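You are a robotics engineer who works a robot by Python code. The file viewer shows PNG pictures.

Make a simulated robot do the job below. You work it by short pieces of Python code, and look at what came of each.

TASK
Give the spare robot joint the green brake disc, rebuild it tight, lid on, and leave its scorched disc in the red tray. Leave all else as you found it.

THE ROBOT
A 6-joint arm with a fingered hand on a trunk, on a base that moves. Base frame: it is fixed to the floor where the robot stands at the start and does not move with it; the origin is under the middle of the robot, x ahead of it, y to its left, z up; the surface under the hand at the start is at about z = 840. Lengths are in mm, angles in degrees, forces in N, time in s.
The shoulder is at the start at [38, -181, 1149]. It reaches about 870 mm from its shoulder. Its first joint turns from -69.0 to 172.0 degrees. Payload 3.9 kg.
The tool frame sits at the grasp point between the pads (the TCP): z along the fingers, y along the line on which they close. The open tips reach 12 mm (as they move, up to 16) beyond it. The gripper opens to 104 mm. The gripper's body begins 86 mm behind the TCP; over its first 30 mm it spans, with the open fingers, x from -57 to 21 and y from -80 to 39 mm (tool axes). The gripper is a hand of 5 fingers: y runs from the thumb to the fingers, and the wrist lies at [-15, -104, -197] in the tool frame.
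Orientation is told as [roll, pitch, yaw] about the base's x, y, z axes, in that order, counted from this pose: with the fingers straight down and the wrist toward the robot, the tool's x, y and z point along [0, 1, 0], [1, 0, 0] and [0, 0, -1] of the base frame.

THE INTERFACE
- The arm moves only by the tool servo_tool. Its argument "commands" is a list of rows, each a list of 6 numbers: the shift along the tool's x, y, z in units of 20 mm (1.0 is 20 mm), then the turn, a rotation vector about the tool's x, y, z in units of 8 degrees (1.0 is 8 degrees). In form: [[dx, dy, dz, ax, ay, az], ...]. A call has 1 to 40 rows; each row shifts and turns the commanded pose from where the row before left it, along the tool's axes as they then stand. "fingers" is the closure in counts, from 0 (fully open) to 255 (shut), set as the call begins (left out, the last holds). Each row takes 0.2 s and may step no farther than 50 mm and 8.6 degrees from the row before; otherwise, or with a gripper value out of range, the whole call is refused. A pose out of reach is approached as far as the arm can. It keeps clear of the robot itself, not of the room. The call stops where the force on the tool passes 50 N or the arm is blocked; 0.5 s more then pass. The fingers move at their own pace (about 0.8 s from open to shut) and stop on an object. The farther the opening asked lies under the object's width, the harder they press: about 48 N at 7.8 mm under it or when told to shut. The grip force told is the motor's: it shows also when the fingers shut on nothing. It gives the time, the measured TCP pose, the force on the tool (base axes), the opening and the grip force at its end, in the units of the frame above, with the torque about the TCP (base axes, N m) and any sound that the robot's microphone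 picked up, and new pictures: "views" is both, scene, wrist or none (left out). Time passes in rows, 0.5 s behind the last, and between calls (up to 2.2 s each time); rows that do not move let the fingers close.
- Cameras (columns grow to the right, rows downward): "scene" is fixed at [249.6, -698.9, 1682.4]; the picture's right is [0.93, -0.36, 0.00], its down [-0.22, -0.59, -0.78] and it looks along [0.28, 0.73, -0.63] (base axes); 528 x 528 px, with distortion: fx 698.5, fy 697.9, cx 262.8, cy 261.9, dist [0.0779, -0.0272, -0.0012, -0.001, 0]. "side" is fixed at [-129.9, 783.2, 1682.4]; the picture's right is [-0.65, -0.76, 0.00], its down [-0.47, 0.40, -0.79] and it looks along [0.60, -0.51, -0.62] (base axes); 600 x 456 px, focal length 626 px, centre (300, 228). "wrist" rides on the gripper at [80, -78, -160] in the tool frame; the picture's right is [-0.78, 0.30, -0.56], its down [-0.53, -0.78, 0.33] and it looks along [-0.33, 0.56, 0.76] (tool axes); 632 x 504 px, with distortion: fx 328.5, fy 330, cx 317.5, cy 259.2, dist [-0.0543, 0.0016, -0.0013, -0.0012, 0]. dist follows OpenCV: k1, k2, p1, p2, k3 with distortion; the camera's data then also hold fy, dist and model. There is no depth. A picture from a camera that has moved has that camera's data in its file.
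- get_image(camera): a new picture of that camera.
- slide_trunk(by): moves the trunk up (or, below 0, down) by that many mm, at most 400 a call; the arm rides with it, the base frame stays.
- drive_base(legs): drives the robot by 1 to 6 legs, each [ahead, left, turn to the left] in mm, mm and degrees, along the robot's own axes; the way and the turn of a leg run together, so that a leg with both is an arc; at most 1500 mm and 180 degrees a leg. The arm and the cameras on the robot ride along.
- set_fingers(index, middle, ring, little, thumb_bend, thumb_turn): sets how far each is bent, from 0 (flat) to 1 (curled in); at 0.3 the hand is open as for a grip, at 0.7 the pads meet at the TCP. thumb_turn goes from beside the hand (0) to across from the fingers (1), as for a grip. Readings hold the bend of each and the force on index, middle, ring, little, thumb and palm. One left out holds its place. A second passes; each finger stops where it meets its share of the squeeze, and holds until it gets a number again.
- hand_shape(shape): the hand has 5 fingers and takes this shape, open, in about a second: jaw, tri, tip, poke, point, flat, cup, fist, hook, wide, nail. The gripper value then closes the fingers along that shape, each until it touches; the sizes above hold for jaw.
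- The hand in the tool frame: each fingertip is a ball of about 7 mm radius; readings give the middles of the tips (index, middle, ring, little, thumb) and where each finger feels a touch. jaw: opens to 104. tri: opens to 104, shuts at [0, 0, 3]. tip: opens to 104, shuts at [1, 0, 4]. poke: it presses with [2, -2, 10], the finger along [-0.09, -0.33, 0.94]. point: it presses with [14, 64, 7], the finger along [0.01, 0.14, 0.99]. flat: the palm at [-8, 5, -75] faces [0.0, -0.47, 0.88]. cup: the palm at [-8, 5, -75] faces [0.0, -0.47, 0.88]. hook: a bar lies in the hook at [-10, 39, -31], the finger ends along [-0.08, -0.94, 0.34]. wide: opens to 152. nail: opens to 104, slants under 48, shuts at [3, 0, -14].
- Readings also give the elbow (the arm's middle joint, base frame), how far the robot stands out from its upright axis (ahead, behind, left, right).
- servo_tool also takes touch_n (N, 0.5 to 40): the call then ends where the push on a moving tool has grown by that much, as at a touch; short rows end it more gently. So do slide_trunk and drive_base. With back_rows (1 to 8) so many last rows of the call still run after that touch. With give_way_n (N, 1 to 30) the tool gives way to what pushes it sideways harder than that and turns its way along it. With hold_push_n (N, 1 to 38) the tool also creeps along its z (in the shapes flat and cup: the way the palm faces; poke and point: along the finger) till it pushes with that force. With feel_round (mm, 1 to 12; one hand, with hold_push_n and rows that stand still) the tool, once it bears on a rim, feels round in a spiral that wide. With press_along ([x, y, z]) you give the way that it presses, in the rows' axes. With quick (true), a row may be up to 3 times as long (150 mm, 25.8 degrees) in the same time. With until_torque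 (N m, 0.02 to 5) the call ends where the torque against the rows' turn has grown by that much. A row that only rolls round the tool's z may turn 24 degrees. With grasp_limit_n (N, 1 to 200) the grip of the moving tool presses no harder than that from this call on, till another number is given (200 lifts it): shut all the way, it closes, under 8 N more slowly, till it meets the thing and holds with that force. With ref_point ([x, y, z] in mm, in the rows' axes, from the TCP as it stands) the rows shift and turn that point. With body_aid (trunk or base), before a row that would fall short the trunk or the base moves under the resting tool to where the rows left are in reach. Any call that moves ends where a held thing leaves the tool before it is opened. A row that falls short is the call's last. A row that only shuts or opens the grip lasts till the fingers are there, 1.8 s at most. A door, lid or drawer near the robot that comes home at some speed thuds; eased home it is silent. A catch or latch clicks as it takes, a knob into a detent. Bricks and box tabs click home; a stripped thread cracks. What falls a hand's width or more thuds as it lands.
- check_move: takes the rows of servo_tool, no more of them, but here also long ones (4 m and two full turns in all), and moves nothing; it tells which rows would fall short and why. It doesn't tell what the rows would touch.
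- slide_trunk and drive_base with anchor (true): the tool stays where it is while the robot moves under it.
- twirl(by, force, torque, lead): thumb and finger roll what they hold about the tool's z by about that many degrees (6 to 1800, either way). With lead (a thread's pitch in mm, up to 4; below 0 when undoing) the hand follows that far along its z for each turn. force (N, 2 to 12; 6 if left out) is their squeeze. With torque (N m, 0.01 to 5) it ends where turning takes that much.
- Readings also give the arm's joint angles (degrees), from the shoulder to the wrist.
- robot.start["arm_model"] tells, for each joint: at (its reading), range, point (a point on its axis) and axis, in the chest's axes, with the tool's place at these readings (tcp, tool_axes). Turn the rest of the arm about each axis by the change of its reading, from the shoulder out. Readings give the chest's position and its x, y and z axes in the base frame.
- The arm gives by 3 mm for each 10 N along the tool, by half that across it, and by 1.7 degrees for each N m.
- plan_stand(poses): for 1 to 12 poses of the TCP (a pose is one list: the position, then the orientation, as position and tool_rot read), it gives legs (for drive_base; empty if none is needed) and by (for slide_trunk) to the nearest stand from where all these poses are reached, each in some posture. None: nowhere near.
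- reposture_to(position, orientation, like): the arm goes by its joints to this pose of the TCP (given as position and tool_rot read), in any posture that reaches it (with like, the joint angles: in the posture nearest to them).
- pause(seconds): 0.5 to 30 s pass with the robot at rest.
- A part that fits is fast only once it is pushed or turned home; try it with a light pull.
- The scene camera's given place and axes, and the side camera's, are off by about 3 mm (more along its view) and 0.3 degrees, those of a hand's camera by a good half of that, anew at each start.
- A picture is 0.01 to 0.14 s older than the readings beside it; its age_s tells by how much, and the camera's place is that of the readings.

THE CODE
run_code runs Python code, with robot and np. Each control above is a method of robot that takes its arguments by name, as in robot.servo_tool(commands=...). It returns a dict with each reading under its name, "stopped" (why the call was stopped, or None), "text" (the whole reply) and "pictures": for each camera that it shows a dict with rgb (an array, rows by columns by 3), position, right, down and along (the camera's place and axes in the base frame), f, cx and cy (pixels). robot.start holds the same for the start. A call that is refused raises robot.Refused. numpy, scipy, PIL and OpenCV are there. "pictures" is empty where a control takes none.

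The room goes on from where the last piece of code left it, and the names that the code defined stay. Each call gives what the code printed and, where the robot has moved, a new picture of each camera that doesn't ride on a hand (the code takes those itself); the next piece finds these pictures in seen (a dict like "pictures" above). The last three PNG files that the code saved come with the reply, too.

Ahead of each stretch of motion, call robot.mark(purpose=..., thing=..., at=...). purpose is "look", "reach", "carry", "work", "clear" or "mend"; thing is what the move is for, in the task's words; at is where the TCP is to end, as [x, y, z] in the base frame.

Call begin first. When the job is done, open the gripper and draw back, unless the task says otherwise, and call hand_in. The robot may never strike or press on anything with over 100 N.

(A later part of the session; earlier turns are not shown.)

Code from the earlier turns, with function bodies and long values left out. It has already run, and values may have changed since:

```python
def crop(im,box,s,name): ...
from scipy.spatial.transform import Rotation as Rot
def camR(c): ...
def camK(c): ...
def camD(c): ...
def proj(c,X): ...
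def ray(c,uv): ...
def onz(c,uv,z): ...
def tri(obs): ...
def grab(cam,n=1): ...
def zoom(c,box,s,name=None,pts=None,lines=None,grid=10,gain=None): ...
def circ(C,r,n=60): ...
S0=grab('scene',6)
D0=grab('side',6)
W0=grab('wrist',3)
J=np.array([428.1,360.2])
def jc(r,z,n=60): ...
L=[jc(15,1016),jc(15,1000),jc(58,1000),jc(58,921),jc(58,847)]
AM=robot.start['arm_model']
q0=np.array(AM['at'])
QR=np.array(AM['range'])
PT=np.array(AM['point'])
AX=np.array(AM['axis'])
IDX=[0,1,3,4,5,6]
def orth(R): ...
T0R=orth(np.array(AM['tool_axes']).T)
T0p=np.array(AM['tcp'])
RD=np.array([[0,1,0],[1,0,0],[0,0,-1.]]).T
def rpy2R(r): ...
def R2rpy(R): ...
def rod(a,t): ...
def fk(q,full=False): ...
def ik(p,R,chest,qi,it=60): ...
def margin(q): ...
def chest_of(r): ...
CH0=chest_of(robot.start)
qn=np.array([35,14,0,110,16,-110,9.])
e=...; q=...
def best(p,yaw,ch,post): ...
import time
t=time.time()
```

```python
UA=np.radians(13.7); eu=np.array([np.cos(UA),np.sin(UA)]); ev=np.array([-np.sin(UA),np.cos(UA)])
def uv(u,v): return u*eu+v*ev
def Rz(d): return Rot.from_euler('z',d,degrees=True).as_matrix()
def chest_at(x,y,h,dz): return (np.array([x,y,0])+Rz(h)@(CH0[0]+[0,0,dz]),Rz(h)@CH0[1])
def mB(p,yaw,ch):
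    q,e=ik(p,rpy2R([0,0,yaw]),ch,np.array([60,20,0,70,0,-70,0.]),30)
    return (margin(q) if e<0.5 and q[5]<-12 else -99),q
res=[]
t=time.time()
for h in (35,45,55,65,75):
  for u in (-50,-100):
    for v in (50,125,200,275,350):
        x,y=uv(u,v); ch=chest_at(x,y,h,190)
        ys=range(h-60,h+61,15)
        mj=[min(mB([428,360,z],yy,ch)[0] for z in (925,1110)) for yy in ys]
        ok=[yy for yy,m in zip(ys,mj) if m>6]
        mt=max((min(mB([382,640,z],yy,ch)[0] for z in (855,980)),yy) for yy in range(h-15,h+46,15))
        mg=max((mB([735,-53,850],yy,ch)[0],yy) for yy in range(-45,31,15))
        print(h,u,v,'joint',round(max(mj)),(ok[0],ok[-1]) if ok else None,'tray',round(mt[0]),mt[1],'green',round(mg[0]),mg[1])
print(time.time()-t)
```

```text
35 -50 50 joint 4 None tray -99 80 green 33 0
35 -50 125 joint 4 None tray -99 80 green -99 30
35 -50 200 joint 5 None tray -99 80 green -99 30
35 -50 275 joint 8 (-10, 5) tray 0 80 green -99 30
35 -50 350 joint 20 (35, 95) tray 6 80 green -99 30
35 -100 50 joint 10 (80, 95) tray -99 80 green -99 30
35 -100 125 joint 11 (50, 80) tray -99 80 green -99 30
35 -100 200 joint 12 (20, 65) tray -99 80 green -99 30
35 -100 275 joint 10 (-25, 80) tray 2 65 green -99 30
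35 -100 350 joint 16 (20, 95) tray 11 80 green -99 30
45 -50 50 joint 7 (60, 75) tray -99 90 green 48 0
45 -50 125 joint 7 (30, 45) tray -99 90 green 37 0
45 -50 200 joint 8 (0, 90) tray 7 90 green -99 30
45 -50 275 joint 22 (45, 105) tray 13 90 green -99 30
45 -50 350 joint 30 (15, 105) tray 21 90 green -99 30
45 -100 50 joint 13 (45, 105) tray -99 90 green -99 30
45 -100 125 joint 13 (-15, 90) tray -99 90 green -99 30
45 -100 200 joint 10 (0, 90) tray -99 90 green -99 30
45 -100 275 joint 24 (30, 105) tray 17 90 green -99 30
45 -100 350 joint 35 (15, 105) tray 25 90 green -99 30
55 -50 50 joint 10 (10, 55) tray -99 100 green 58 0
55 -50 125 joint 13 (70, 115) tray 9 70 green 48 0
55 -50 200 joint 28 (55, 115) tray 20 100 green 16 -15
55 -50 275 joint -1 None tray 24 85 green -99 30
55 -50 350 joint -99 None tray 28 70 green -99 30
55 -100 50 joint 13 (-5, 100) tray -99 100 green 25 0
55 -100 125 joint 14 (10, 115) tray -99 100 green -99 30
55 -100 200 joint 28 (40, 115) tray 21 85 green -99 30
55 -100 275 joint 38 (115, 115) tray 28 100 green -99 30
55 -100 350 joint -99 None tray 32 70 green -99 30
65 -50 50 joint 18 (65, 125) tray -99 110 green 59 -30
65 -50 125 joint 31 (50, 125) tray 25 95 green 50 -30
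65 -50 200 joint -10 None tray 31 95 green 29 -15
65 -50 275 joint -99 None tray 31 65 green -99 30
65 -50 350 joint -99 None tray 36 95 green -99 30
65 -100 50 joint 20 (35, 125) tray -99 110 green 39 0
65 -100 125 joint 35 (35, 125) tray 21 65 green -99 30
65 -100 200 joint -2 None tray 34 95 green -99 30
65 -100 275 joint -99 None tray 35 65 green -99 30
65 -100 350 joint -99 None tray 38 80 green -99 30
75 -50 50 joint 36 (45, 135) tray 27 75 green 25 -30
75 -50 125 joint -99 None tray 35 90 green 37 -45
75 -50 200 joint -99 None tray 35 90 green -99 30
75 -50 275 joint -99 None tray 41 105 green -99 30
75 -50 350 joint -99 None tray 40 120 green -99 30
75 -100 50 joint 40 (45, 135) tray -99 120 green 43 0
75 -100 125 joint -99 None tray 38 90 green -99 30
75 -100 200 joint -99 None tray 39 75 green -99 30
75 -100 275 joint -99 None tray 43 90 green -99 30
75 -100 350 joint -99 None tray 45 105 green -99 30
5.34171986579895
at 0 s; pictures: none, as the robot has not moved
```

```python
def yawrange(p,zs,ch,m0=6,rng=range(-60,140,10)):
    ok=[yy for yy in rng if min(mB([p[0],p[1],z],yy,ch)[0] for z in zs)>m0]
    return (ok[0],ok[-1]) if ok else None
for (h,u,v) in ((62,-70,125),(65,-80,100),(68,-80,80),(60,-80,120)):
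    x,y=uv(u,v); ch=chest_at(x,y,h,190)
    print('stand',h,u,v,(round(x),round(y)),'joint',yawrange(J,(925,1120),ch),[ (mB([428,360,z],55,ch)[1][IDX].round(0)) for z in (925,1120)],'tray',yawrange([375,625],(855,1000),ch),'green',yawrange([735,-53],(850,),ch))
    for uu in (420,500,580,650):
        print('  u',uu,*[f'v{vv}:{yawrange(uv(uu,vv),(850,1020),ch)}' for vv in (110,30,-50,-130)])
```

```text
stand 62 -70 125 (-98, 105) joint (50, 130) [array([  6.,  25., 111.,  16., -73.,  16.]), array([  23.,   40.,  128.,   34., -102.,   29.])] tray (20, 100) green (-40, 10)
  u 420 v110:None v30:None v-50:None v-130:None
  u 500 v110:(0, 0) v30:None v-50:None v-130:None
  u 580 v110:(-10, 130) v30:(-30, 130) v-50:None v-130:None
  u 650 v110:(-40, 100) v30:(-40, 100) v-50:(-50, -40) v-130:None
stand 65 -80 100 (-101, 78) joint (50, 130) [array([  7.,  26., 109.,  16., -73.,  19.]), array([  24.,   41.,  125.,   33., -101.,   30.])] tray (30, 90) green (-40, 20)
  u 420 v110:None v30:None v-50:None v-130:None
  u 500 v110:(0, 0) v30:None v-50:None v-130:None
  u 580 v110:(-10, 130) v30:(-30, 130) v-50:None v-130:None
  u 650 v110:(-40, 100) v30:(-40, 100) v-50:(-50, -50) v-130:None
stand 68 -80 80 (-97, 59) joint (50, 130) [array([  6.,  28., 109.,  16., -72.,  22.]), array([ 22.,  45., 125.,  34., -99.,  34.])] tray (40, 80) green (-50, 20)
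  u 420 v110:None v30:None v-50:None v-130:None
  u 500 v110:(0, 0) v30:None v-50:None v-130:None
  u 580 v110:(-10, 130) v30:None v-50:None v-130:None
  u 650 v110:(-30, 100) v30:(-40, 100) v-50:(-50, -50) v-130:None
stand 60 -80 120 (-106, 98) joint (50, 130) [array([ 11.,  21., 108.,  15., -75.,  11.]), array([  29.,   30.,  123.,   28., -106.,   20.])] tray (30, 80) green (-30, 10)
  u 420 v110:None v30:None v-50:None v-130:None
  u 500 v110:(0, 130) v30:None v-50:None v-130:None
  u 580 v110:(-20, 130) v30:(-20, 130) v-50:(120, 120) v-130:None
  u 650 v110:(-50, 90) v30:(-40, 90) v-50:(-50, -30) v-130:(-60, -50)
at 0 s; pictures: none, as the robot has not moved
```

```python
SEEDS=[np.array([30,20,0,90,0,-70,0.]),np.array([0,50,0,100,40,-70,40.]),np.array([50,50,0,60,30,-60,60.])]
def mB(p,yaw,ch):
    b=-99;bq=None
    for s in SEEDS:
        q,e=ik(p,rpy2R([0,0,yaw]),ch,s,30)
        if bq is None: bq=q
        if e<0.5 and q[5]<-12 and margin(q)>b: b=margin(q);bq=q
        if b>0: break
    return b,bq
def showstand(h,u,v,dz):
    x,y=uv(u,v); ch=chest_at(x,y,h,dz)
    print('stand',h,u,v,dz,(round(x),round(y)),'joint',yawrange(J,(925,1120),ch,rng=range(-30,100,10)),'tray',yawrange([375,625],(855,1000),ch),'green',yawrange([735,-53],(850,),ch))
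    for uu in (440,510,580,640):
        print('  u',uu,*[f'v{vv}:{yawrange(uv(uu,vv),(850,1020),ch,rng=range(-45,91,15))}' for vv in (110,30,-50,-130)])
t=time.time()
for a in ((55,-100,170,190),(55,-100,170,120),(58,-110,140,150),(50,-80,200,150)):
    showstand(*a); print(time.time()-t)
```

```text
stand 55 -100 170 190 (-137, 141) joint (40, 90) tray (20, 90) green None
  u 440 v110:(0, 0) v30:(-45, -45) v-50:None v-130:None
  u 510 v110:(-15, 15) v30:(-30, -30) v-50:None v-130:None
  u 580 v110:(-30, 90) v30:(-30, 90) v-50:(-45, -45) v-130:None
  u 640 v110:(-45, 75) v30:(-45, 75) v-50:(-45, 60) v-130:(-45, -45)
3.559645175933838
stand 55 -100 170 120 (-137, 141) joint (70, 90) tray (10, 110) green None
  u 440 v110:None v30:None v-50:None v-130:None
  u 510 v110:(0, 0) v30:None v-50:None v-130:None
  u 580 v110:(0, 90) v30:None v-50:None v-130:None
  u 640 v110:(-30, 90) v30:(-30, 90) v-50:(-45, 75) v-130:(-45, -45)
7.505244970321655
stand 58 -110 140 150 (-140, 110) joint (60, 90) tray (20, 90) green None
  u 440 v110:None v30:None v-50:None v-130:None
  u 510 v110:(0, 0) v30:(-30, -30) v-50:None v-130:None
  u 580 v110:(-15, 90) v30:(-15, -15) v-50:(-45, -45) v-130:None
  u 640 v110:(-45, 90) v30:(-45, 90) v-50:(-45, 75) v-130:(-45, -45)
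11.097248315811157
stand 50 -80 200 150 (-125, 175) joint (70, 90) tray (60, 110) green None
  u 440 v110:None v30:None v-50:None v-130:None
  u 510 v110:(0, 0) v30:None v-50:None v-130:None
  u 580 v110:(-15, 90) v30:(-15, 90) v-50:(-45, -45) v-130:None
  u 640 v110:(-45, 90) v30:(-45, 90) v-50:(-45, 75) v-130:(-45, 60)
14.495833158493042
at 0 s; pictures: none, as the robot has not moved
```

```python
AXn=np.array([a/ (np.linalg.norm(a) or 1) for a in AX])
KK=[np.array([[0,-a[2],a[1]],[a[2],0,-a[0]],[-a[1],a[0],0]]) for a in AXn]
def fkb(Q):
    n=len(Q); R=np.tile(np.eye(3),(n,1,1)); p=np.zeros((n,3)); pts=[];axs=[]
    for i in IDX:
        pts.append(R@PT[i]+p); axs.append(R@AXn[i])
        t=np.radians(Q[:,i]-q0[i])[:,None,None]
        Ri=np.eye(3)+np.sin(t)*KK[i]+(1-np.cos(t))*(KK[i]@KK[i]); pi=PT[i]-Ri@PT[i]
        p=np.einsum('nij,nj->ni',R,pi)+p; R=R@Ri
    return R@T0p+p,R@T0R,np.stack(pts,1),np.stack(axs,1)
def ikb(Pl,Rl,seed,it=30):
    Q=np.tile(seed,(len(Pl),1)).astype(float)
    for k in range(it):
        x,Rx,pts,axs=fkb(Q)
        E=Rl@Rx.transpose(0,2,1); w=Rot.from_matrix(E).as_rotvec()
        e=np.c_[Pl-x,200*w]
        Jm=np.concatenate([np.cross(axs,x[:,None]-pts),200*axs],2)
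        dq=np.linalg.solve(Jm@Jm.transpose(0,2,1)+25*np.eye(6),(Jm@e[:,:,None]))[:,:,0]
        m=np.abs(dq).max(1,keepdims=True); dq*=np.minimum(1,0.3/np.maximum(m,1e-9))
        Q[:,IDX]+=np.degrees(dq)
    en=np.linalg.norm(e,axis=1)
    mg=np.minimum(Q[:,IDX]-QR[IDX,0],QR[IDX,1]-Q[:,IDX]).min(1)
    mg[(en>0.7)|(Q[:,5]>-10)]=-99
    return mg,Q
# lookup table in the robot frame: x,y,z-dz,yaw
gx=np.arange(100,821,30); gy=np.arange(-820,141,30); gz=np.arange(640,1041,50); gw=np.arange(-105,61,15)
G=np.array(np.meshgrid(gx,gy,gz,gw,indexing='ij')).reshape(4,-1).T.astype(float)
Pl=(G[:,:3]-CH0[0])@CH0[1]; Rl=CH0[1].T@(Rot.from_euler('z',G[:,3:4],degrees=True).as_matrix()@RD)
t=time.time(); MG,QQ=ikb(Pl,Rl,np.array([35,20,0,80,0,-65,0.]),22); print(time.time()-t)
MG=MG.reshape(len(gx),len(gy),len(gz),len(gw))
for iz in (0,2,4):
    print('z-dz',gz[iz]); 
    for ix in range(len(gx)-1,-1,-2):
        print(f'{gx[ix]:4d}',''.join(f'{(MG[ix,iy,iz]>8).sum() or "." :>3}' for iy in range(len(gy)-1,-1,-1)))
```

```text
5.949235677719116
z-dz 640
 820   .  .  .  .  .  .  .  .  .  .  .  .  .  .  .  .  .  .  .  .  .  .  .  .  .  .  .  .  .  .  .  .  .
 760   .  .  .  .  .  .  .  .  .  .  .  .  .  .  .  .  .  .  .  .  .  .  .  .  .  .  .  .  .  .  .  .  .
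 700   .  .  .  .  .  .  .  .  .  .  .  .  .  .  .  .  .  .  .  .  .  .  .  .  .  .  .  .  .  .  .  .  .
 640   .  .  .  .  .  1  2  4  5  7  8  8  8  8  7  7  7  6  5  4  1  .  .  .  .  .  .  .  .  .  .  .  .
 580   .  .  .  .  .  1  2  3  4  5  7 11 11 11 12 11 11 10 10  9  8  7  5  4  .  .  .  .  .  .  .  .  .
 520   .  .  .  .  .  .  1  2  3  4  6  8 12 12 12 12 12 12 12 12 11 10 10  8  7  5  1  .  .  .  .  .  .
 460   .  .  .  .  .  .  .  2  3  4  5  6 10 12 12 12 12 12 12 12 12 12 11 10  9  8  6  4  .  .  .  .  .
 400   .  .  .  .  .  .  .  1  2  3  4  6  7 12 12 12 12 12 12 12 12 12 12 12 11 10  9  8  6  3  .  .  .
 340   .  .  .  .  .  .  .  .  2  3  4  5  7 10 12 12 12 12 12 12 12 12 12 12 12 11 10  9  8  6  4  .  .
 280   .  .  .  .  .  .  .  .  1  3  4  5  6  8 12 12 12 12 12 11 10  9  9  9  9 10  9  9  8  7  6  4  .
 220   .  .  .  .  .  .  .  .  1  2  4  5  6  7 12 12 11  8  8  7  6  6  5  6  5  6  6  5  4  5  6  5  3
 160   .  .  .  .  .  .  .  .  .  .  .  3  6  7  8  7  6  5  5  4  3  3  2  2  2  3  2  2  2  3  3  5  4
 100   .  .  .  .  .  .  .  .  .  .  .  .  .  .  2  4  4  3  3  2  2  1  .  .  .  .  1  .  .  .  2  3  3
z-dz 740
 820   .  .  .  .  .  .  .  .  .  .  .  .  .  .  .  .  .  .  .  .  .  .  .  .  .  .  .  .  .  .  .  .  .
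 760   .  .  .  .  .  .  .  .  .  .  .  .  .  .  .  .  .  .  .  .  .  .  .  .  .  .  .  .  .  .  .  .  .
 700   .  .  .  .  .  1  2  3  4  6  7  7  7  7  7  6  5  4  4  2  .  .  .  .  .  .  .  .  .  .  .  .  .
 640   .  .  .  .  .  1  2  3  4  5  7 11 11 11 11 11 10 10  9  8  7  6  4  2  .  .  .  .  .  .  .  .  .
 580   .  .  .  .  .  .  1  2  3  4  6  8 12 12 12 12 12 12 12 12 11 10  9  8  6  5  1  .  .  .  .  .  .
 520   .  .  .  .  .  .  .  1  3  4  5  6  8 11 11 11 12 12 12 12 12 12 11 10 10  9  7  5  2  .  .  .  .
 460   .  .  .  .  .  .  .  1  2  3  4  5  7 11 11 11 11 11 11 11 12 12 12 12 11 10  9  8  7  5  .  .  .
 400   .  .  .  .  .  .  .  .  1  3  4  5  6  8 11 11 11 11 11 11  9  8  9 10 10 11 10  9  8  7  5  2  .
 340   .  .  .  .  .  .  .  .  1  2  1  1  3  5 10 11  7  6  4  3  4  4  3  5  5  5  5  6  6  7  6  6  2
 280   .  .  .  .  .  .  .  .  .  .  .  .  .  .  1  3  2  2  2  1  2  1  1  1  1  1  2  2  3  3  4  6  3
 220   .  .  .  .  .  .  .  .  .  .  .  .  .  .  .  1  1  .  .  1  .  .  .  .  .  .  1  2  1  1  1  .  2
 160   .  .  .  .  .  .  .  .  .  .  .  .  .  .  .  .  .  .  .  .  .  .  .  .  .  .  .  .  .  .  .  .  .
 100   .  .  .  .  .  .  .  .  .  .  .  .  .  .  .  .  .  .  .  .  .  .  .  .  .  .  .  .  .  .  .  .  .
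z-dz 840
 820   .  .  .  .  .  .  .  .  .  .  .  .  .  .  .  .  .  .  .  .  .  .  .  .  .  .  .  .  .  .  .  .  .
 760   .  .  .  .  .  .  .  2  3  3  3  4  4  3  3  1  .  .  .  .  .  .  .  .  .  .  .  .  .  .  .  .  .
 700   .  .  .  .  1  2  3  4  5  6  9  9  9  9  9  9  8  7  6  5  4  3  .  .  .  .  .  .  .  .  .  .  .
 640   .  .  .  .  .  .  2  3  4  5  6 12 12 12 12 12 12 12 11 10  9  8  7  6  4  .  .  .  .  .  .  .  .
 580   .  .  .  .  .  .  1  2  3  4  5  6 10 10 10 11 11 11 11 12 12 11 10 10  8  7  5  3  .  .  .  .  .
 520   .  .  .  .  .  .  .  .  1  2  3  5  7 10 10 10 10 10 10 10 10 11 12 11 10 10  9  8  6  2  .  .  .
 460   .  .  .  .  .  .  .  .  .  .  1  4  6  8  9  9  9  8  9  9  7  7  8  9 10 11 10  9  8  7  5  .  .
 400   .  .  .  .  .  .  .  .  .  .  .  1  2  3  5  3  2  3  1  3  2  2  2  3  4  5  5  5  5  6  7  6  2
 340   .  .  .  .  .  .  .  .  .  .  .  .  .  .  1  .  .  .  .  .  .  .  .  .  .  1  2  1  2  2  3  3  5
 280   .  .  .  .  .  .  .  .  .  .  .  .  .  .  .  .  .  .  .  .  .  .  .  .  .  .  .  1  1  1  .  .  1
 220   .  .  .  .  .  .  .  .  .  .  .  .  .  .  .  .  .  .  .  .  .  .  .  .  .  .  .  .  .  .  .  .  .
 160   .  .  .  .  .  .  .  .  .  .  .  .  .  .  .  .  .  .  .  .  .  .  .  .  .  .  .  .  .  .  .  .  .
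 100   .  .  .  .  .  .  .  .  .  .  .  .  .  .  .  .  .  .  .  .  .  .  .  .  .  .  .  .  .  .  .  .  .
at 0 s; pictures: none, as the robot has not moved
```

```python
from scipy.interpolate import RegularGridInterpolator as RGI
MGi=RGI((gx,gy,gz),np.maximum(MG,-20),bounds_error=False,fill_value=-20)
def mtab(pts,x,y,h,dz):
    pts=np.atleast_2d(np.array(pts,float)); pl=(pts-[x,y,0])@Rz(h); pl[:,2]-=dz; pl[:,2]=np.clip(pl[:,2],640,1040)
    return MGi(pl)
park=np.array([[*uv(a,b)] for a in range(400,641,40) for b in range(-160,121,40)])
out=[]
for h in range(30,81,5):
  for u in range(-240,-39,20):
    for v in range(0,401,25):
        x,y=uv(u,v); dz=195
        mj=mtab([[428,360,920],[428,360,1000],[428,360,1105]],x,y,h,dz).min(0)
        nj=(mj>6).sum()
        if nj<4: continue
        mt=mtab([[375,625,855],[375,625,950]],x,y,h,dz).min(0).max()
        mt2=mtab([[375,625,855],[375,625,950]],x,y,h,100).min(0).max()
        mg=mtab([[735,-53,850]],x,y,h,dz).max(); mg2=mtab([[735,-53,850]],x,y,h,60).max()
        mp=np.minimum(mtab(np.c_[park,np.full(len(park),850)],x,y,h,dz),mtab(np.c_[park,np.full(len(park),1000)],x,y,h,dz))
        npk=((mp>6).sum(1)>=4).sum()
        out.append((h,u,v,nj,mj.max(),mt,mt2,mg,mg2,npk))
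out=np.array(out)
print('h u v nyaw mj tray tray100 green green60 npark')
a=out[(out[:,5]>3)&(out[:,7]>3)]; print(a[np.argsort(-a[:,9])][:12])
a=out[(out[:,5]>3)&(out[:,8]>3)]; print(a[np.argsort(-a[:,9])][:12])
a=out[(out[:,6]>3)&(out[:,8]>3)]; print(a[np.argsort(-a[:,9])][:12])
a=out[(out[:,5]>3)]; print(a[np.argsort(-a[:,9])][:8])
```

```text
h u v nyaw mj tray tray100 green green60 npark
[[ 50.   -60.   150.     8.     9.66   4.46  10.35  12.3   58.61  24.  ]
 [ 50.   -40.   150.     5.     8.8    6.42  11.13  36.42  51.8   21.  ]
 [ 50.   -40.   175.     4.    14.05   7.79  12.74  28.47  46.72  16.  ]
 [ 55.   -40.   125.     4.    13.39   9.56  13.16  48.19  33.96  14.  ]
 [ 55.   -60.   150.     5.    18.88  13.41  16.81  19.61  38.18  13.  ]
 [ 50.   -40.   200.     4.    19.57  15.36  14.45   6.25  51.77  12.  ]
 [ 55.   -60.   175.     5.    22.83  16.26  19.34  11.63  37.49  12.  ]
 [ 55.   -40.   150.     5.    18.85  12.53  17.15  41.88  35.76  11.  ]
 [ 60.   -80.   125.     6.    25.8    9.95  23.26  13.84  35.67  10.  ]
 [ 60.   -40.   100.     5.    18.29   6.31  18.12  50.91  20.12  10.  ]
 [ 65.   -60.    75.     6.    24.39   6.97  19.31  44.11 -20.     9.  ]
 [ 60.   -60.   125.     6.    22.92  11.95  21.56  38.43  18.01   9.  ]]
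[[ 40.   -60.   225.     4.     7.85   4.37   5.82 -20.    22.48  35.  ]
 [ 40.   -60.   250.     7.     9.8    6.02   7.61 -20.     8.02  31.  ]
 [ 45.   -80.   200.     9.    10.35   7.46  11.26 -20.    26.99  31.  ]
 [ 45.   -60.   175.     5.     8.15   3.76   8.63 -12.45  52.79  30.  ]
 [ 45.   -80.   225.     7.    14.37   9.06  13.88 -20.    17.45  29.  ]
 [ 45.   -60.   200.     7.     9.67   5.4   10.2  -19.35  48.51  27.  ]
 [ 40.   -40.   275.     4.    15.37   9.04   7.56 -20.    20.62  24.  ]
 [ 50.   -60.   150.     8.     9.66   4.46  10.35  12.3   58.61  24.  ]
 [ 50.   -80.   175.     8.    14.58   6.01  13.93 -16.52  47.97  23.  ]
 [ 45.   -60.   225.     4.    14.16  10.31  12.05 -17.78  38.98  23.  ]
 [ 40.   -40.   300.     5.    20.4   11.28   9.53 -20.     8.    21.  ]
 [ 45.   -40.   225.     4.    14.77   8.25   9.98  -9.18  53.35  21.  ]]
[[  45.    -80.    150.      7.     10.94  -14.69    3.34  -18.34   46.69   39.  ]
 [  45.   -100.    175.      8.     11.52   -9.93    9.03  -20.      5.25   37.  ]
 [  50.   -120.    150.      9.     13.65  -18.98   10.15  -20.     10.92   36.  ]
 [  40.    -60.    225.      4.      7.85    4.37    5.82  -20.     22.48   35.  ]
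 [  50.   -100.    125.      8.     11.97  -18.52    7.03  -18.75   44.93   35.  ]
 [  45.    -80.    175.      8.      9.65   -2.13    7.73  -19.93   40.25   35.  ]
 [  50.   -100.    150.      9.     12.34  -11.96    8.18  -18.56   37.71   32.  ]
 [  40.    -60.    250.      7.      9.8     6.02    7.61  -20.      8.02   31.  ]
 [  50.    -80.    125.      8.     10.38  -12.82    4.96   -4.25   56.2    31.  ]
 [  45.    -80.    200.      9.     10.35    7.46   11.26  -20.     26.99   31.  ]
 [  45.    -60.    175.      5.      8.15    3.76    8.63  -12.45   52.79   30.  ]
 [  50.    -80.    150.      9.     10.96   -4.54   12.32  -10.18   52.75   29.  ]]
[[  30.   -100.    325.      8.     11.55    3.85    5.29  -20.    -20.     42.  ]
 [  30.    -80.    350.      8.     10.47    5.81    5.62  -20.    -20.     41.  ]
 [  30.    -60.    325.      5.      8.13    3.2     1.18  -20.    -20.     41.  ]
 [  30.   -120.    350.      9.     12.7     4.39    9.15  -20.    -20.     40.  ]
 [  35.   -100.    300.      8.     11.26    4.45    9.27  -20.    -20.     40.  ]
 [  30.   -100.    350.      8.     11.28    5.9     7.46  -20.    -20.     39.  ]
 [  35.   -120.    300.      9.     12.39    6.34   10.97  -20.    -20.     39.  ]
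 [  35.    -80.    275.      8.      9.33    3.97    5.42  -20.    -20.     39.  ]]
at 0 s; pictures: none, as the robot has not moved
```

```python
LOG=[]
def st(r,short=False):
    global last
    last=r; LOG.append({k:v for k,v in r.items() if k!='pictures'})
    s=f"t{r['clock']} pos{r['position']} rot{r['tool_rot']} F{r['ft_force']} M{r['moment']} w{r['grip_width']} g{r['grip_force']}"
    if r['stopped']: s+=f" STOP:{r['stopped']}"
    known={'stopped','text','clock','position','tool_rot','ft_force','moment','grip_width','grip_force','shape','bend','finger forces','fingertips','joint angles','elbow','trunk travel left (down, up)','robot x, y, heading','stands out','chest position','chest axes','pictures','arm_model'}
    for k in r:
        if k not in known: s+=f"\n   {k}: {r[k]}"
    if not short: s+=f"\n   q{r['joint angles']} ff{r['finger forces']} tips{r['fingertips']}"
    print(s); return r
robot.mark(purpose='reach',thing='lid of the spare robot joint',at=[428,360,1016])
r=st(robot.slide_trunk(by=195)); print(r['text'])
```

```text
t3.0 pos[482.2, -153.4, 1159.7] rot[0.5, -3.4, 0.4] F[0.0, 0.8, 0.2] M[0.01, -0.01, -0.03] w103.4 g0.2
   q[33.6, 13.8, 0.0, 121.1, -164.6, 113.3, -172.1] ff[0.0, 0.1, 0.0, 0.0, 0.1, 0.1] tips[[6.3, 57.8, 2.9], [-11.2, 59.4, 3.5], [-27.9, 58.7, 0.0], [-42.3, 57.7, -18.4], [0.3, -59.2, 0.9]]
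clock: 3.0
position: [482.2, -153.4, 1159.7]
tool_rot: [0.5, -3.4, 0.4]
ft_force: [0.0, 0.8, 0.2]
moment: [0.01, -0.01, -0.03]
grip_width: 103.4
grip_force: 0.2
shape: jaw
bend: [0.3, 0.3, 0.3, 0.3, 0.3, 0.97]
finger forces: [0.0, 0.1, 0.0, 0.0, 0.1, 0.1]
fingertips: [[6.3, 57.8, 2.9], [-11.2, 59.4, 3.5], [-27.9, 58.7, 0.0], [-42.3, 57.7, -18.4], [0.3, -59.2, 0.9]]
joint angles: [33.6, 13.8, 0.0, 121.1, -164.6, 113.3, -172.1]
elbow: [211.5, -260.5, 1098.7]
trunk travel left (down, up): [-452.0, 5.0]
robot x, y, heading: [-1.2, 3.4, 0.2]
stands out: [556.0, 284.0, 284.0, 322.0]
chest position: [-27.7, -3.7, 1348.6]
chest axes: [[1.0, 0.0, -0.0012], [0.0, 1.0, 0.0023], [0.0012, -0.0023, 1.0]]
at 3 s; pictures: scene, side
```

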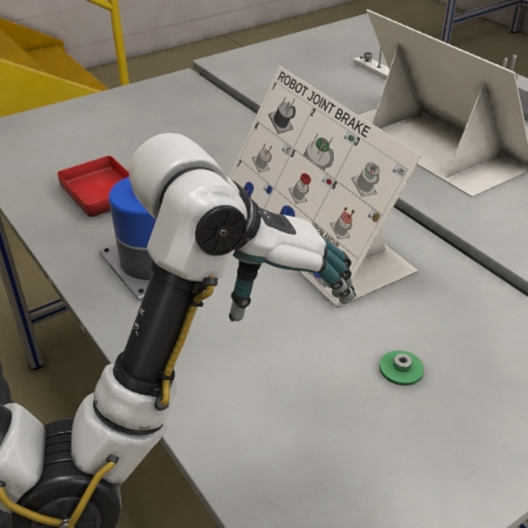

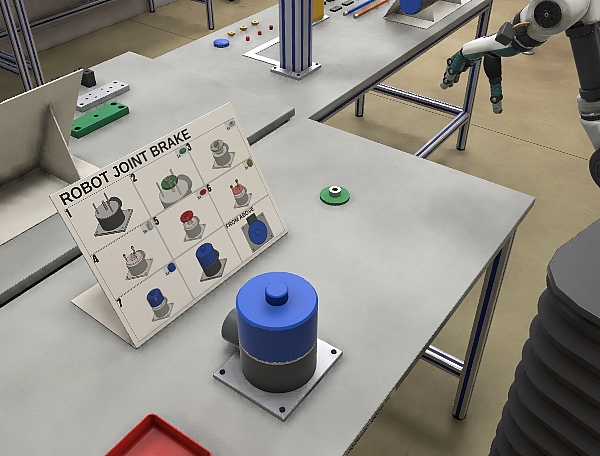

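```python
CH1=chest_of(last)
q,e=ik(last['position'],rpy2R(last['tool_rot']),CH1,last['joint angles']); print(q,e)
def chest_at(x,y,h): return (np.array([x,y,0])+Rz(h)@CH1[0],Rz(h)@CH1[1])
for B in ((-98,178,50),(-105,175,52),(-110,190,50)):
    ch=chest_at(*B); print('base',B,'u',np.dot(B[:2],eu).round())
    for yaw in (0,20,35,50,65,80):
        print('  yaw',yaw,*[f"{z}:{mB([428,360,z],yaw,ch)[1][IDX].round(0)} m{mB([428,360,z],yaw,ch)[0]:.0f}" for z in (925,1110)])
    print('  tray',[(yy,round(min(mB([375,620,z],yy,ch)[0] for z in (860,960)))) for yy in (50,65,80,95)],'green',[(yy,round(mB([735,-53,850],yy,ch)[0])) for yy in (-30,-15,0)])
    for uu in (440,510,580,640):
        print('  u',uu,*[f'v{vv}:{yawrange(uv(uu,vv),(850,1000),ch,rng=range(-45,91,15))}' for vv in (110,30,-50,-130)])
```

```text
[  33.56   14.2     0.    120.67 -163.94  112.79 -171.93] 0.021198421248165896
base (-98, 178, 50) u -53.0
  yaw 0 925:[ 12.  -4.  95. -31. -82.  47.] m19 1110:[  30.   -5.  109.  -34. -110.   31.] m5
  yaw 20 925:[  9.   1. 101. -17. -78.  29.] m24 1110:[  28.    1.  116.  -17. -109.   19.] m6
  yaw 35 925:[  7.   6. 104.  -4. -76.  16.] m29 1110:[  26.    8.  120.   -1. -109.   13.] m6
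  yaw 50 925:[  7.  12. 106.  11. -75.   3.] m35 1110:[  24.   17.  122.   17. -107.    9.] m8
  yaw 65 925:[  8.  17. 105.  25. -76. -10.] m39 1110:[  23.   26.  121.   35. -103.    4.] m12
  yaw 80 925:[ 10.  22. 103.  38. -78. -24.] m37 1110:[  24.   32.  118.   50. -100.   -6.] m15
  tray [(50, 6), (65, 9), (80, 12), (95, 15)] green [(-30, -99), (-15, -99), (0, -99)]
  u 440 v110:(-15, 30) v30:(-15, -15) v-50:None v-130:None
  u 510 v110:(-15, 90) v30:(-30, -15) v-50:(-45, -45) v-130:None
  u 580 v110:(-45, 90) v30:(-30, 90) v-50:(-45, 90) v-130:None
  u 640 v110:(-45, 90) v30:(-45, 75) v-50:(-45, 60) v-130:(-45, -15)
base (-105, 175, 52) u -61.0
  yaw 0 925:[ 12.  -1.  95. -29. -83.  49.] m22 1110:[  30.   -1.  109.  -31. -111.   33.] m4
  yaw 20 925:[  8.   4. 102. -15. -78.  31.] m27 1110:[  27.    6.  116.  -14. -110.   22.] m5
  yaw 35 925:[  7.   9. 105.  -2. -76.  19.] m32 1110:[  25.   13.  120.    3. -109.   17.] m6
  yaw 50 925:[  6.  15. 106.  12. -74.   6.] m38 1110:[  23.   22.  122.   21. -106.   13.] m9
  yaw 65 925:[  6.  21. 105.  27. -74.  -7.] m39 1110:[  21.   31.  121.   38. -100.    7.] m15
  yaw 80 925:[  8.  26. 103.  41. -75. -22.] m40 1110:[ 22.  37. 118.  53. -96.  -4.] m19
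  tray [(50, 8), (65, 11), (80, 14), (95, 17)] green [(-30, -99), (-15, -99), (0, -99)]
  u 440 v110:(-15, 15) v30:None v-50:None v-130:None
  u 510 v110:(-15, 90) v30:(-30, -15) v-50:None v-130:None
  u 580 v110:(-30, 90) v30:(-30, 90) v-50:(-45, 90) v-130:None
  u 640 v110:(-45, 90) v30:(-45, 75) v-50:(-45, 60) v-130:(-45, -30)
base (-110, 190, 50) u -62.0
  yaw 0 925:[ 12.  -1.  96. -29. -83.  47.] m22 1110:[  30.   -1.  110.  -30. -111.   32.] m4
  yaw 20 925:[  9.   4. 102. -14. -78.  30.] m27 1110:[  27.    6.  116.  -13. -110.   21.] m5
  yaw 35 925:[  7.  10. 104.  -1. -76.  17.] m33 1110:[  25.   13.  120.    4. -109.   16.] m6
  yaw 50 925:[  6.  15. 106.  14. -74.   4.] m38 1110:[  23.   22.  122.   22. -105.   12.] m10
  yaw 65 925:[  7.  21. 105.  28. -74.  -9.] m39 1110:[  22.   31.  121.   39. -100.    5.] m15
  yaw 80 925:[  9.  25. 102.  42. -76. -24.] m39 1110:[ 23.  37. 117.  54. -97.  -6.] m18
  tray [(50, 7), (65, 10), (80, 14), (95, 17)] green [(-30, -99), (-15, -99), (0, -99)]
  u 440 v110:(-15, 15) v30:(-45, -45) v-50:None v-130:None
  u 510 v110:(-15, 90) v30:(-30, -15) v-50:None v-130:None
  u 580 v110:(-45, 90) v30:(-45, 90) v-50:(-45, 90) v-130:None
  u 640 v110:(-45, 75) v30:(-45, 75) v-50:(-45, 60) v-130:(-45, 45)
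at 3 s; pictures: none, as the robot has not moved
```

```python
B=np.array([-93,177,49.])
pl=Rz(B[2]).T@(np.array([428,360,1105.])-[B[0],B[1],0]); print(pl)
m,qB=mB(pl,1,CH1); print(m,qB)
try:
    r=st(robot.reposture_to(position=[float(x) for x in pl.round(1)],orientation=[0,0,1],like=[float(x) for x in qB.round(1)])); print(r['text'])
except robot.Refused as ex: print('refused',ex)
```

```text
[ 479.92 -273.14 1105.  ]
7.498337326948672 [  24.45   13.29    0.    120.93   14.25 -107.5     6.5 ]
t10.8 pos[481.0, -272.5, 1105.4] rot[0.0, 0.0, 1.0] F[0.6, -0.5, 0.6] M[-0.04, -0.02, 0.03] w103.6 g0.1
   q[24.8, 12.9, 0.0, 121.1, 13.9, -108.1, 6.3] ff[0.1, 0.0, 0.0, 0.1, 0.0, 0.0] tips[[6.3, 57.8, 2.9], [-11.2, 59.4, 3.5], [-27.9, 58.7, 0.0], [-42.3, 57.7, -18.4], [0.3, -59.2, 0.9]]
clock: 10.8
position: [481.0, -272.5, 1105.4]
tool_rot: [0.0, 0.0, 1.0]
ft_force: [0.6, -0.5, 0.6]
moment: [-0.04, -0.02, 0.03]
grip_width: 103.6
grip_force: 0.1
shape: jaw
bend: [0.3, 0.3, 0.3, 0.3, 0.3, 0.97]
finger forces: [0.1, 0.0, 0.0, 0.1, 0.0, 0.0]
fingertips: [[6.3, 57.8, 2.9], [-11.2, 59.4, 3.5], [-27.9, 58.7, 0.0], [-42.3, 57.7, -18.4], [0.3, -59.2, 0.9]]
joint angles: [24.8, 12.9, 0.0, 121.1, 13.9, -108.1, 6.3]
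elbow: [172.3, -252.6, 1070.5]
trunk travel left (down, up): [-452.0, 5.0]
robot x, y, heading: [-1.2, 3.4, 0.2]
stands out: [556.0, 284.0, 284.0, 336.0]
chest position: [-28.0, -3.9, 1348.5]
chest axes: [[1.0, 0.0, -0.0011], [0.0, 1.0, 0.0024], [0.0011, -0.0024, 1.0]]
at 11 s; pictures: scene, side
```

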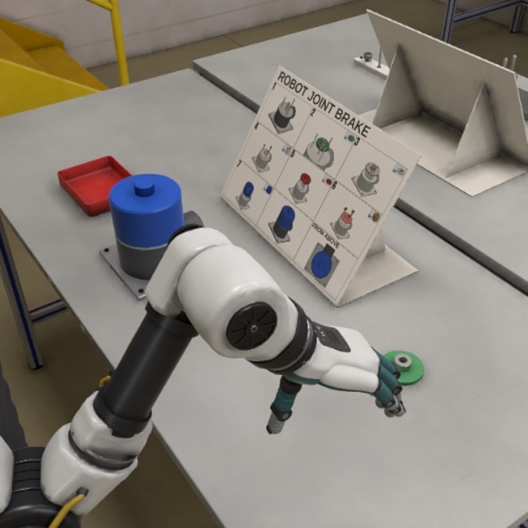

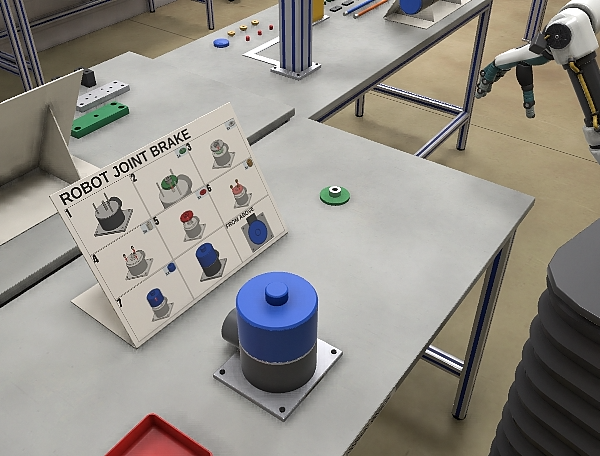

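```python
zoom(D0,(460,260,600,456),5,'a.png',gain=0.7)
for z in (500,600,700,800):
    print(z,onz(D0,[(575,282),(512,325),(501,345),(500,365),(520,388)],z)[:,:2].round(0).tolist())
print(onz(S0,[(36,368)],0), onz(D0,[(458,420)],0))
```

```text
500 [[347.0, -614.0], [365.0, -345.0], [343.0, -268.0], [307.0, -213.0], [237.0, -192.0]]
600 [[307.0, -496.0], [323.0, -250.0], [303.0, -179.0], [270.0, -129.0], [206.0, -110.0]]
700 [[267.0, -378.0], [281.0, -154.0], [263.0, -90.0], [233.0, -45.0], [175.0, -27.0]]
800 [[226.0, -260.0], [239.0, -59.0], [223.0, -1.0], [196.0, 39.0], [144.0, 55.0]]
[[ 123.95 1007.98    0.  ]] [[ 445.33 -351.64    0.  ]]
at 11 s; pictures: a.png
```

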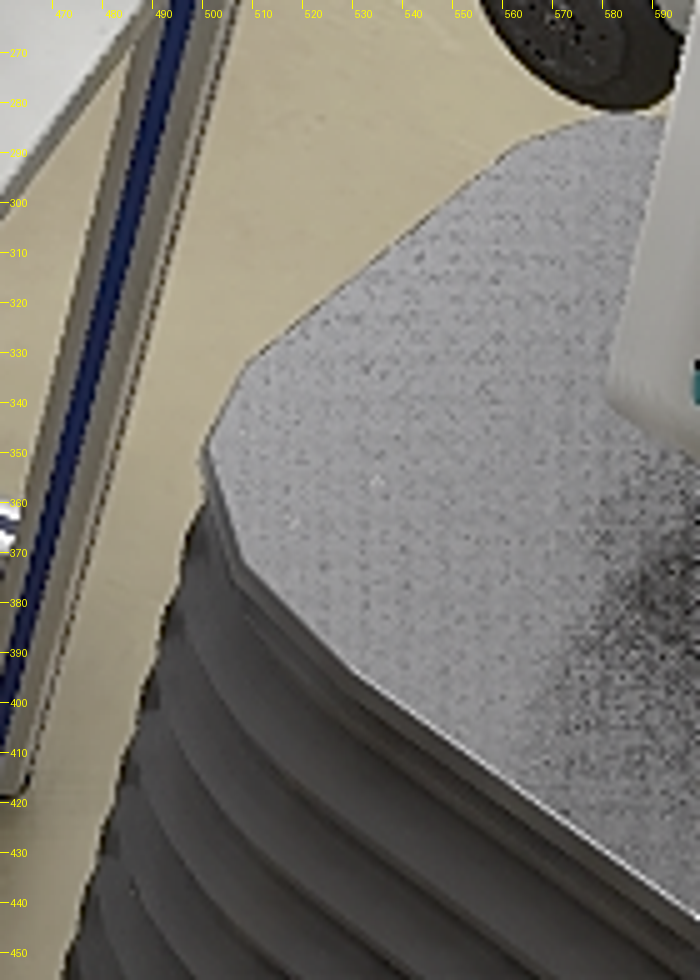

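```python
th=np.radians(B[2]); al=(th/2)/np.sin(th/2)*(Rz(-B[2]/2)[:2,:2]@B[:2]); print(al)
r=st(robot.drive_base(legs=[[float(al[0]),float(al[1]),float(B[2])]])); print(r['text'])
W1=grab('wrist',3); zoom(W1,(0,0,632,504),2,'a.png',grid=50,lines=[jc(17,1016),jc(62.5,999)])
```

```text
[-11.58 205.85]
t13.6 pos[420.7, 373.1, 1103.9] rot[0.1, 0.1, 51.5] F[0.5, -0.5, 0.3] M[0.05, -0.01, -0.02] w103.6 g0.0
   q[24.8, 13.1, 0.0, 121.0, 14.1, -107.9, 6.4] ff[0.0, 0.1, 0.0, 0.0, 0.1, 0.1] tips[[6.3, 57.8, 2.9], [-11.2, 59.4, 3.5], [-27.9, 58.7, 0.0], [-42.3, 57.7, -18.4], [0.3, -59.2, 0.9]]
clock: 13.6
position: [420.7, 373.1, 1103.9]
tool_rot: [0.1, 0.1, 51.5]
ft_force: [0.5, -0.5, 0.3]
moment: [0.05, -0.01, -0.02]
grip_width: 103.6
grip_force: 0.0
shape: jaw
bend: [0.3, 0.3, 0.3, 0.3, 0.3, 0.97]
finger forces: [0.0, 0.1, 0.0, 0.0, 0.1, 0.1]
fingertips: [[6.3, 57.8, 2.9], [-11.2, 59.4, 3.5], [-27.9, 58.7, 0.0], [-42.3, 57.7, -18.4], [0.3, -59.2, 0.9]]
joint angles: [24.8, 13.1, 0.0, 121.0, 14.1, -107.9, 6.4]
elbow: [213.5, 147.0, 1070.4]
trunk travel left (down, up): [-452.0, 5.0]
robot x, y, heading: [-91.7, 176.2, 50.5]
stands out: [557.0, 309.0, 286.0, 337.0]
chest position: [-110.0, 153.0, 1348.6]
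chest axes: [[0.6357, 0.7719, -0.0011], [-0.7719, 0.6357, 0.0034], [0.0033, -0.0013, 1.0]]
at 14 s; pictures: scene, side, a.png
```

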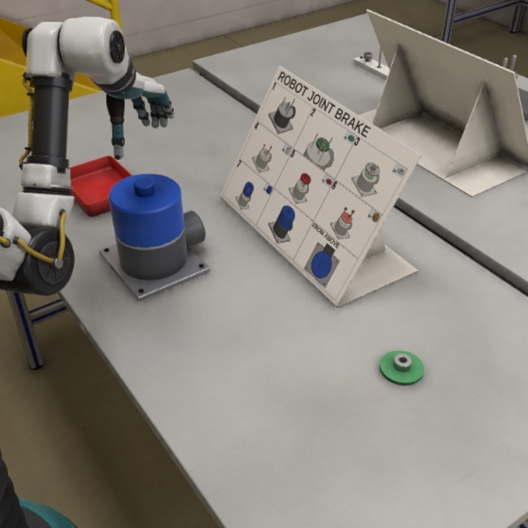

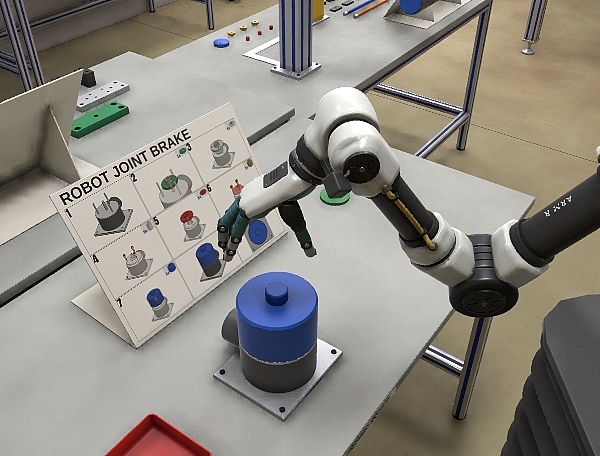

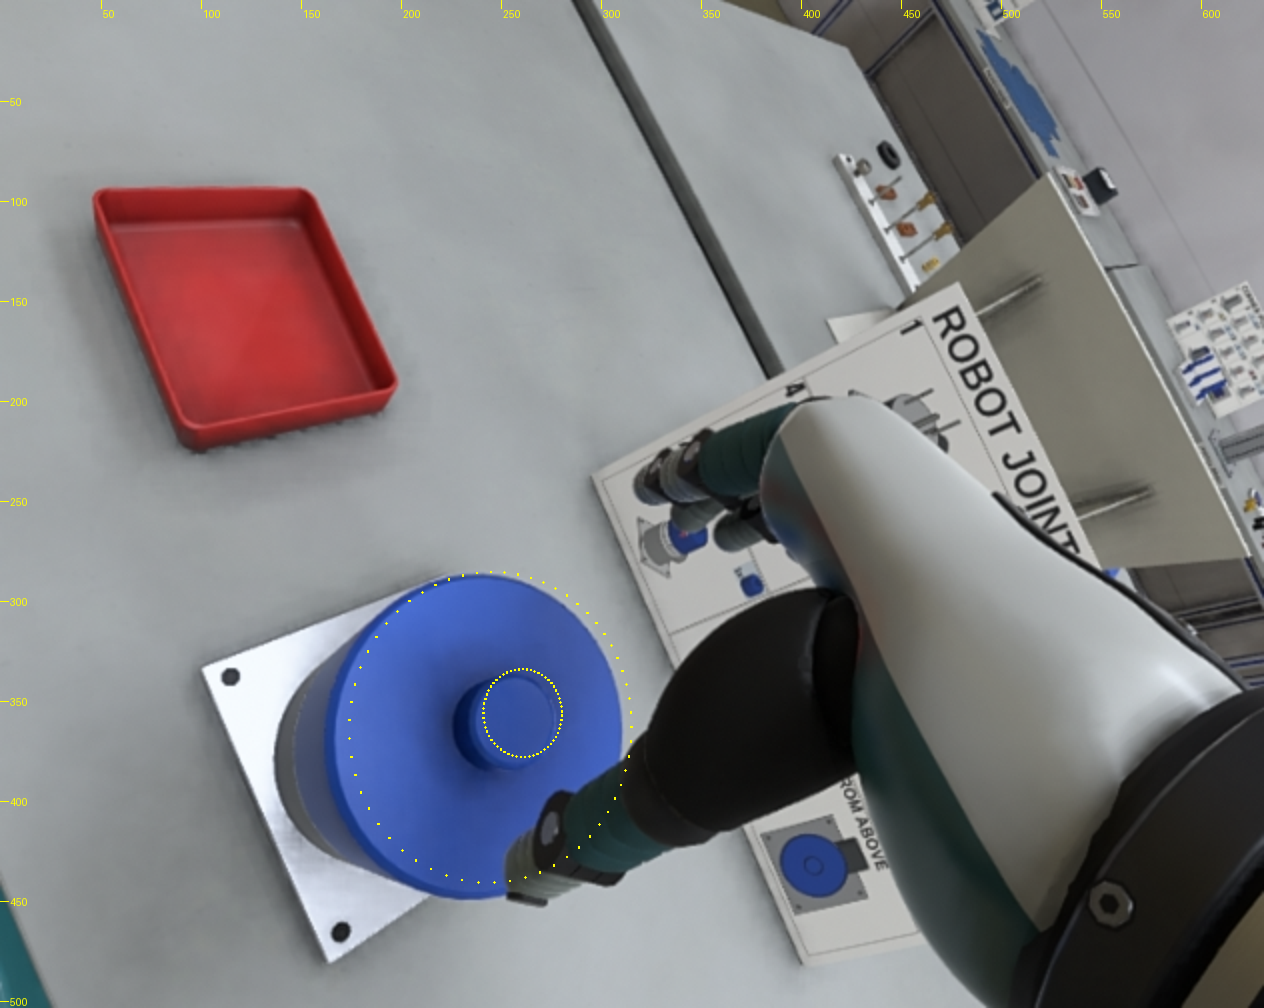

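```python
def pose(r=None):
    r=r or last; return np.array(r['position'],float),rpy2R(r['tool_rot'])
def mount(c,r):
    p,R=pose(r); return R.T@(c['position']-p), camR(c)@R
print(mount(W0,robot.start)); print(mount(W1,last))
W0['r']={k:v for k,v in robot.start.items() if k!='pictures'}; W1['r']=LOG[-1]
r=st(robot.hand_shape(shape='tri'))
W2=grab('wrist',3); W2['r']=LOG[-1]; print(mount(W2,last)); print(W2['position'],W1['position'])
S1=grab('scene',4); D1=grab('side',4)
zoom(W2,(90,270,380,495),4,'a.png'); zoom(W2,(30,80,215,235),6,'b.png')
```

```text
(array([  79.2 ,  -76.45, -159.02]), array([[-0.78,  0.3 , -0.56],
       [-0.53, -0.78,  0.33],
       [-0.34,  0.55,  0.76]]))
(array([  78.82,  -77.45, -160.33]), array([[-0.78,  0.3 , -0.56],
       [-0.54, -0.78,  0.33],
       [-0.33,  0.56,  0.76]]))
t14.5 pos[420.2, 373.1, 1105.1] rot[0.1, 0.0, 51.5] F[0.2, -0.1, 0.5] M[0.01, -0.02, -0.02] w102.0 g0.1
   q[24.8, 12.9, 0.0, 121.0, 13.8, -108.0, 6.3] ff[0.1, 0.0, 0.0, 0.0, 0.1, 0.0] tips[[7.9, 58.1, 2.8], [-9.1, 59.1, 4.8], [-24.9, -7.8, -50.6], [-36.1, -8.6, -55.6], [0.3, -59.2, 0.9]]
(array([  80.45,  -76.55, -159.26]), array([[-0.78,  0.3 , -0.56],
       [-0.54, -0.78,  0.33],
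       [-0.33,  0.56,  0.76]]))
[ 309.8  363.1 1264.5] [ 311.2  361.6 1264.5]
at 14 s; pictures: scene, side, a.png, b.png
```

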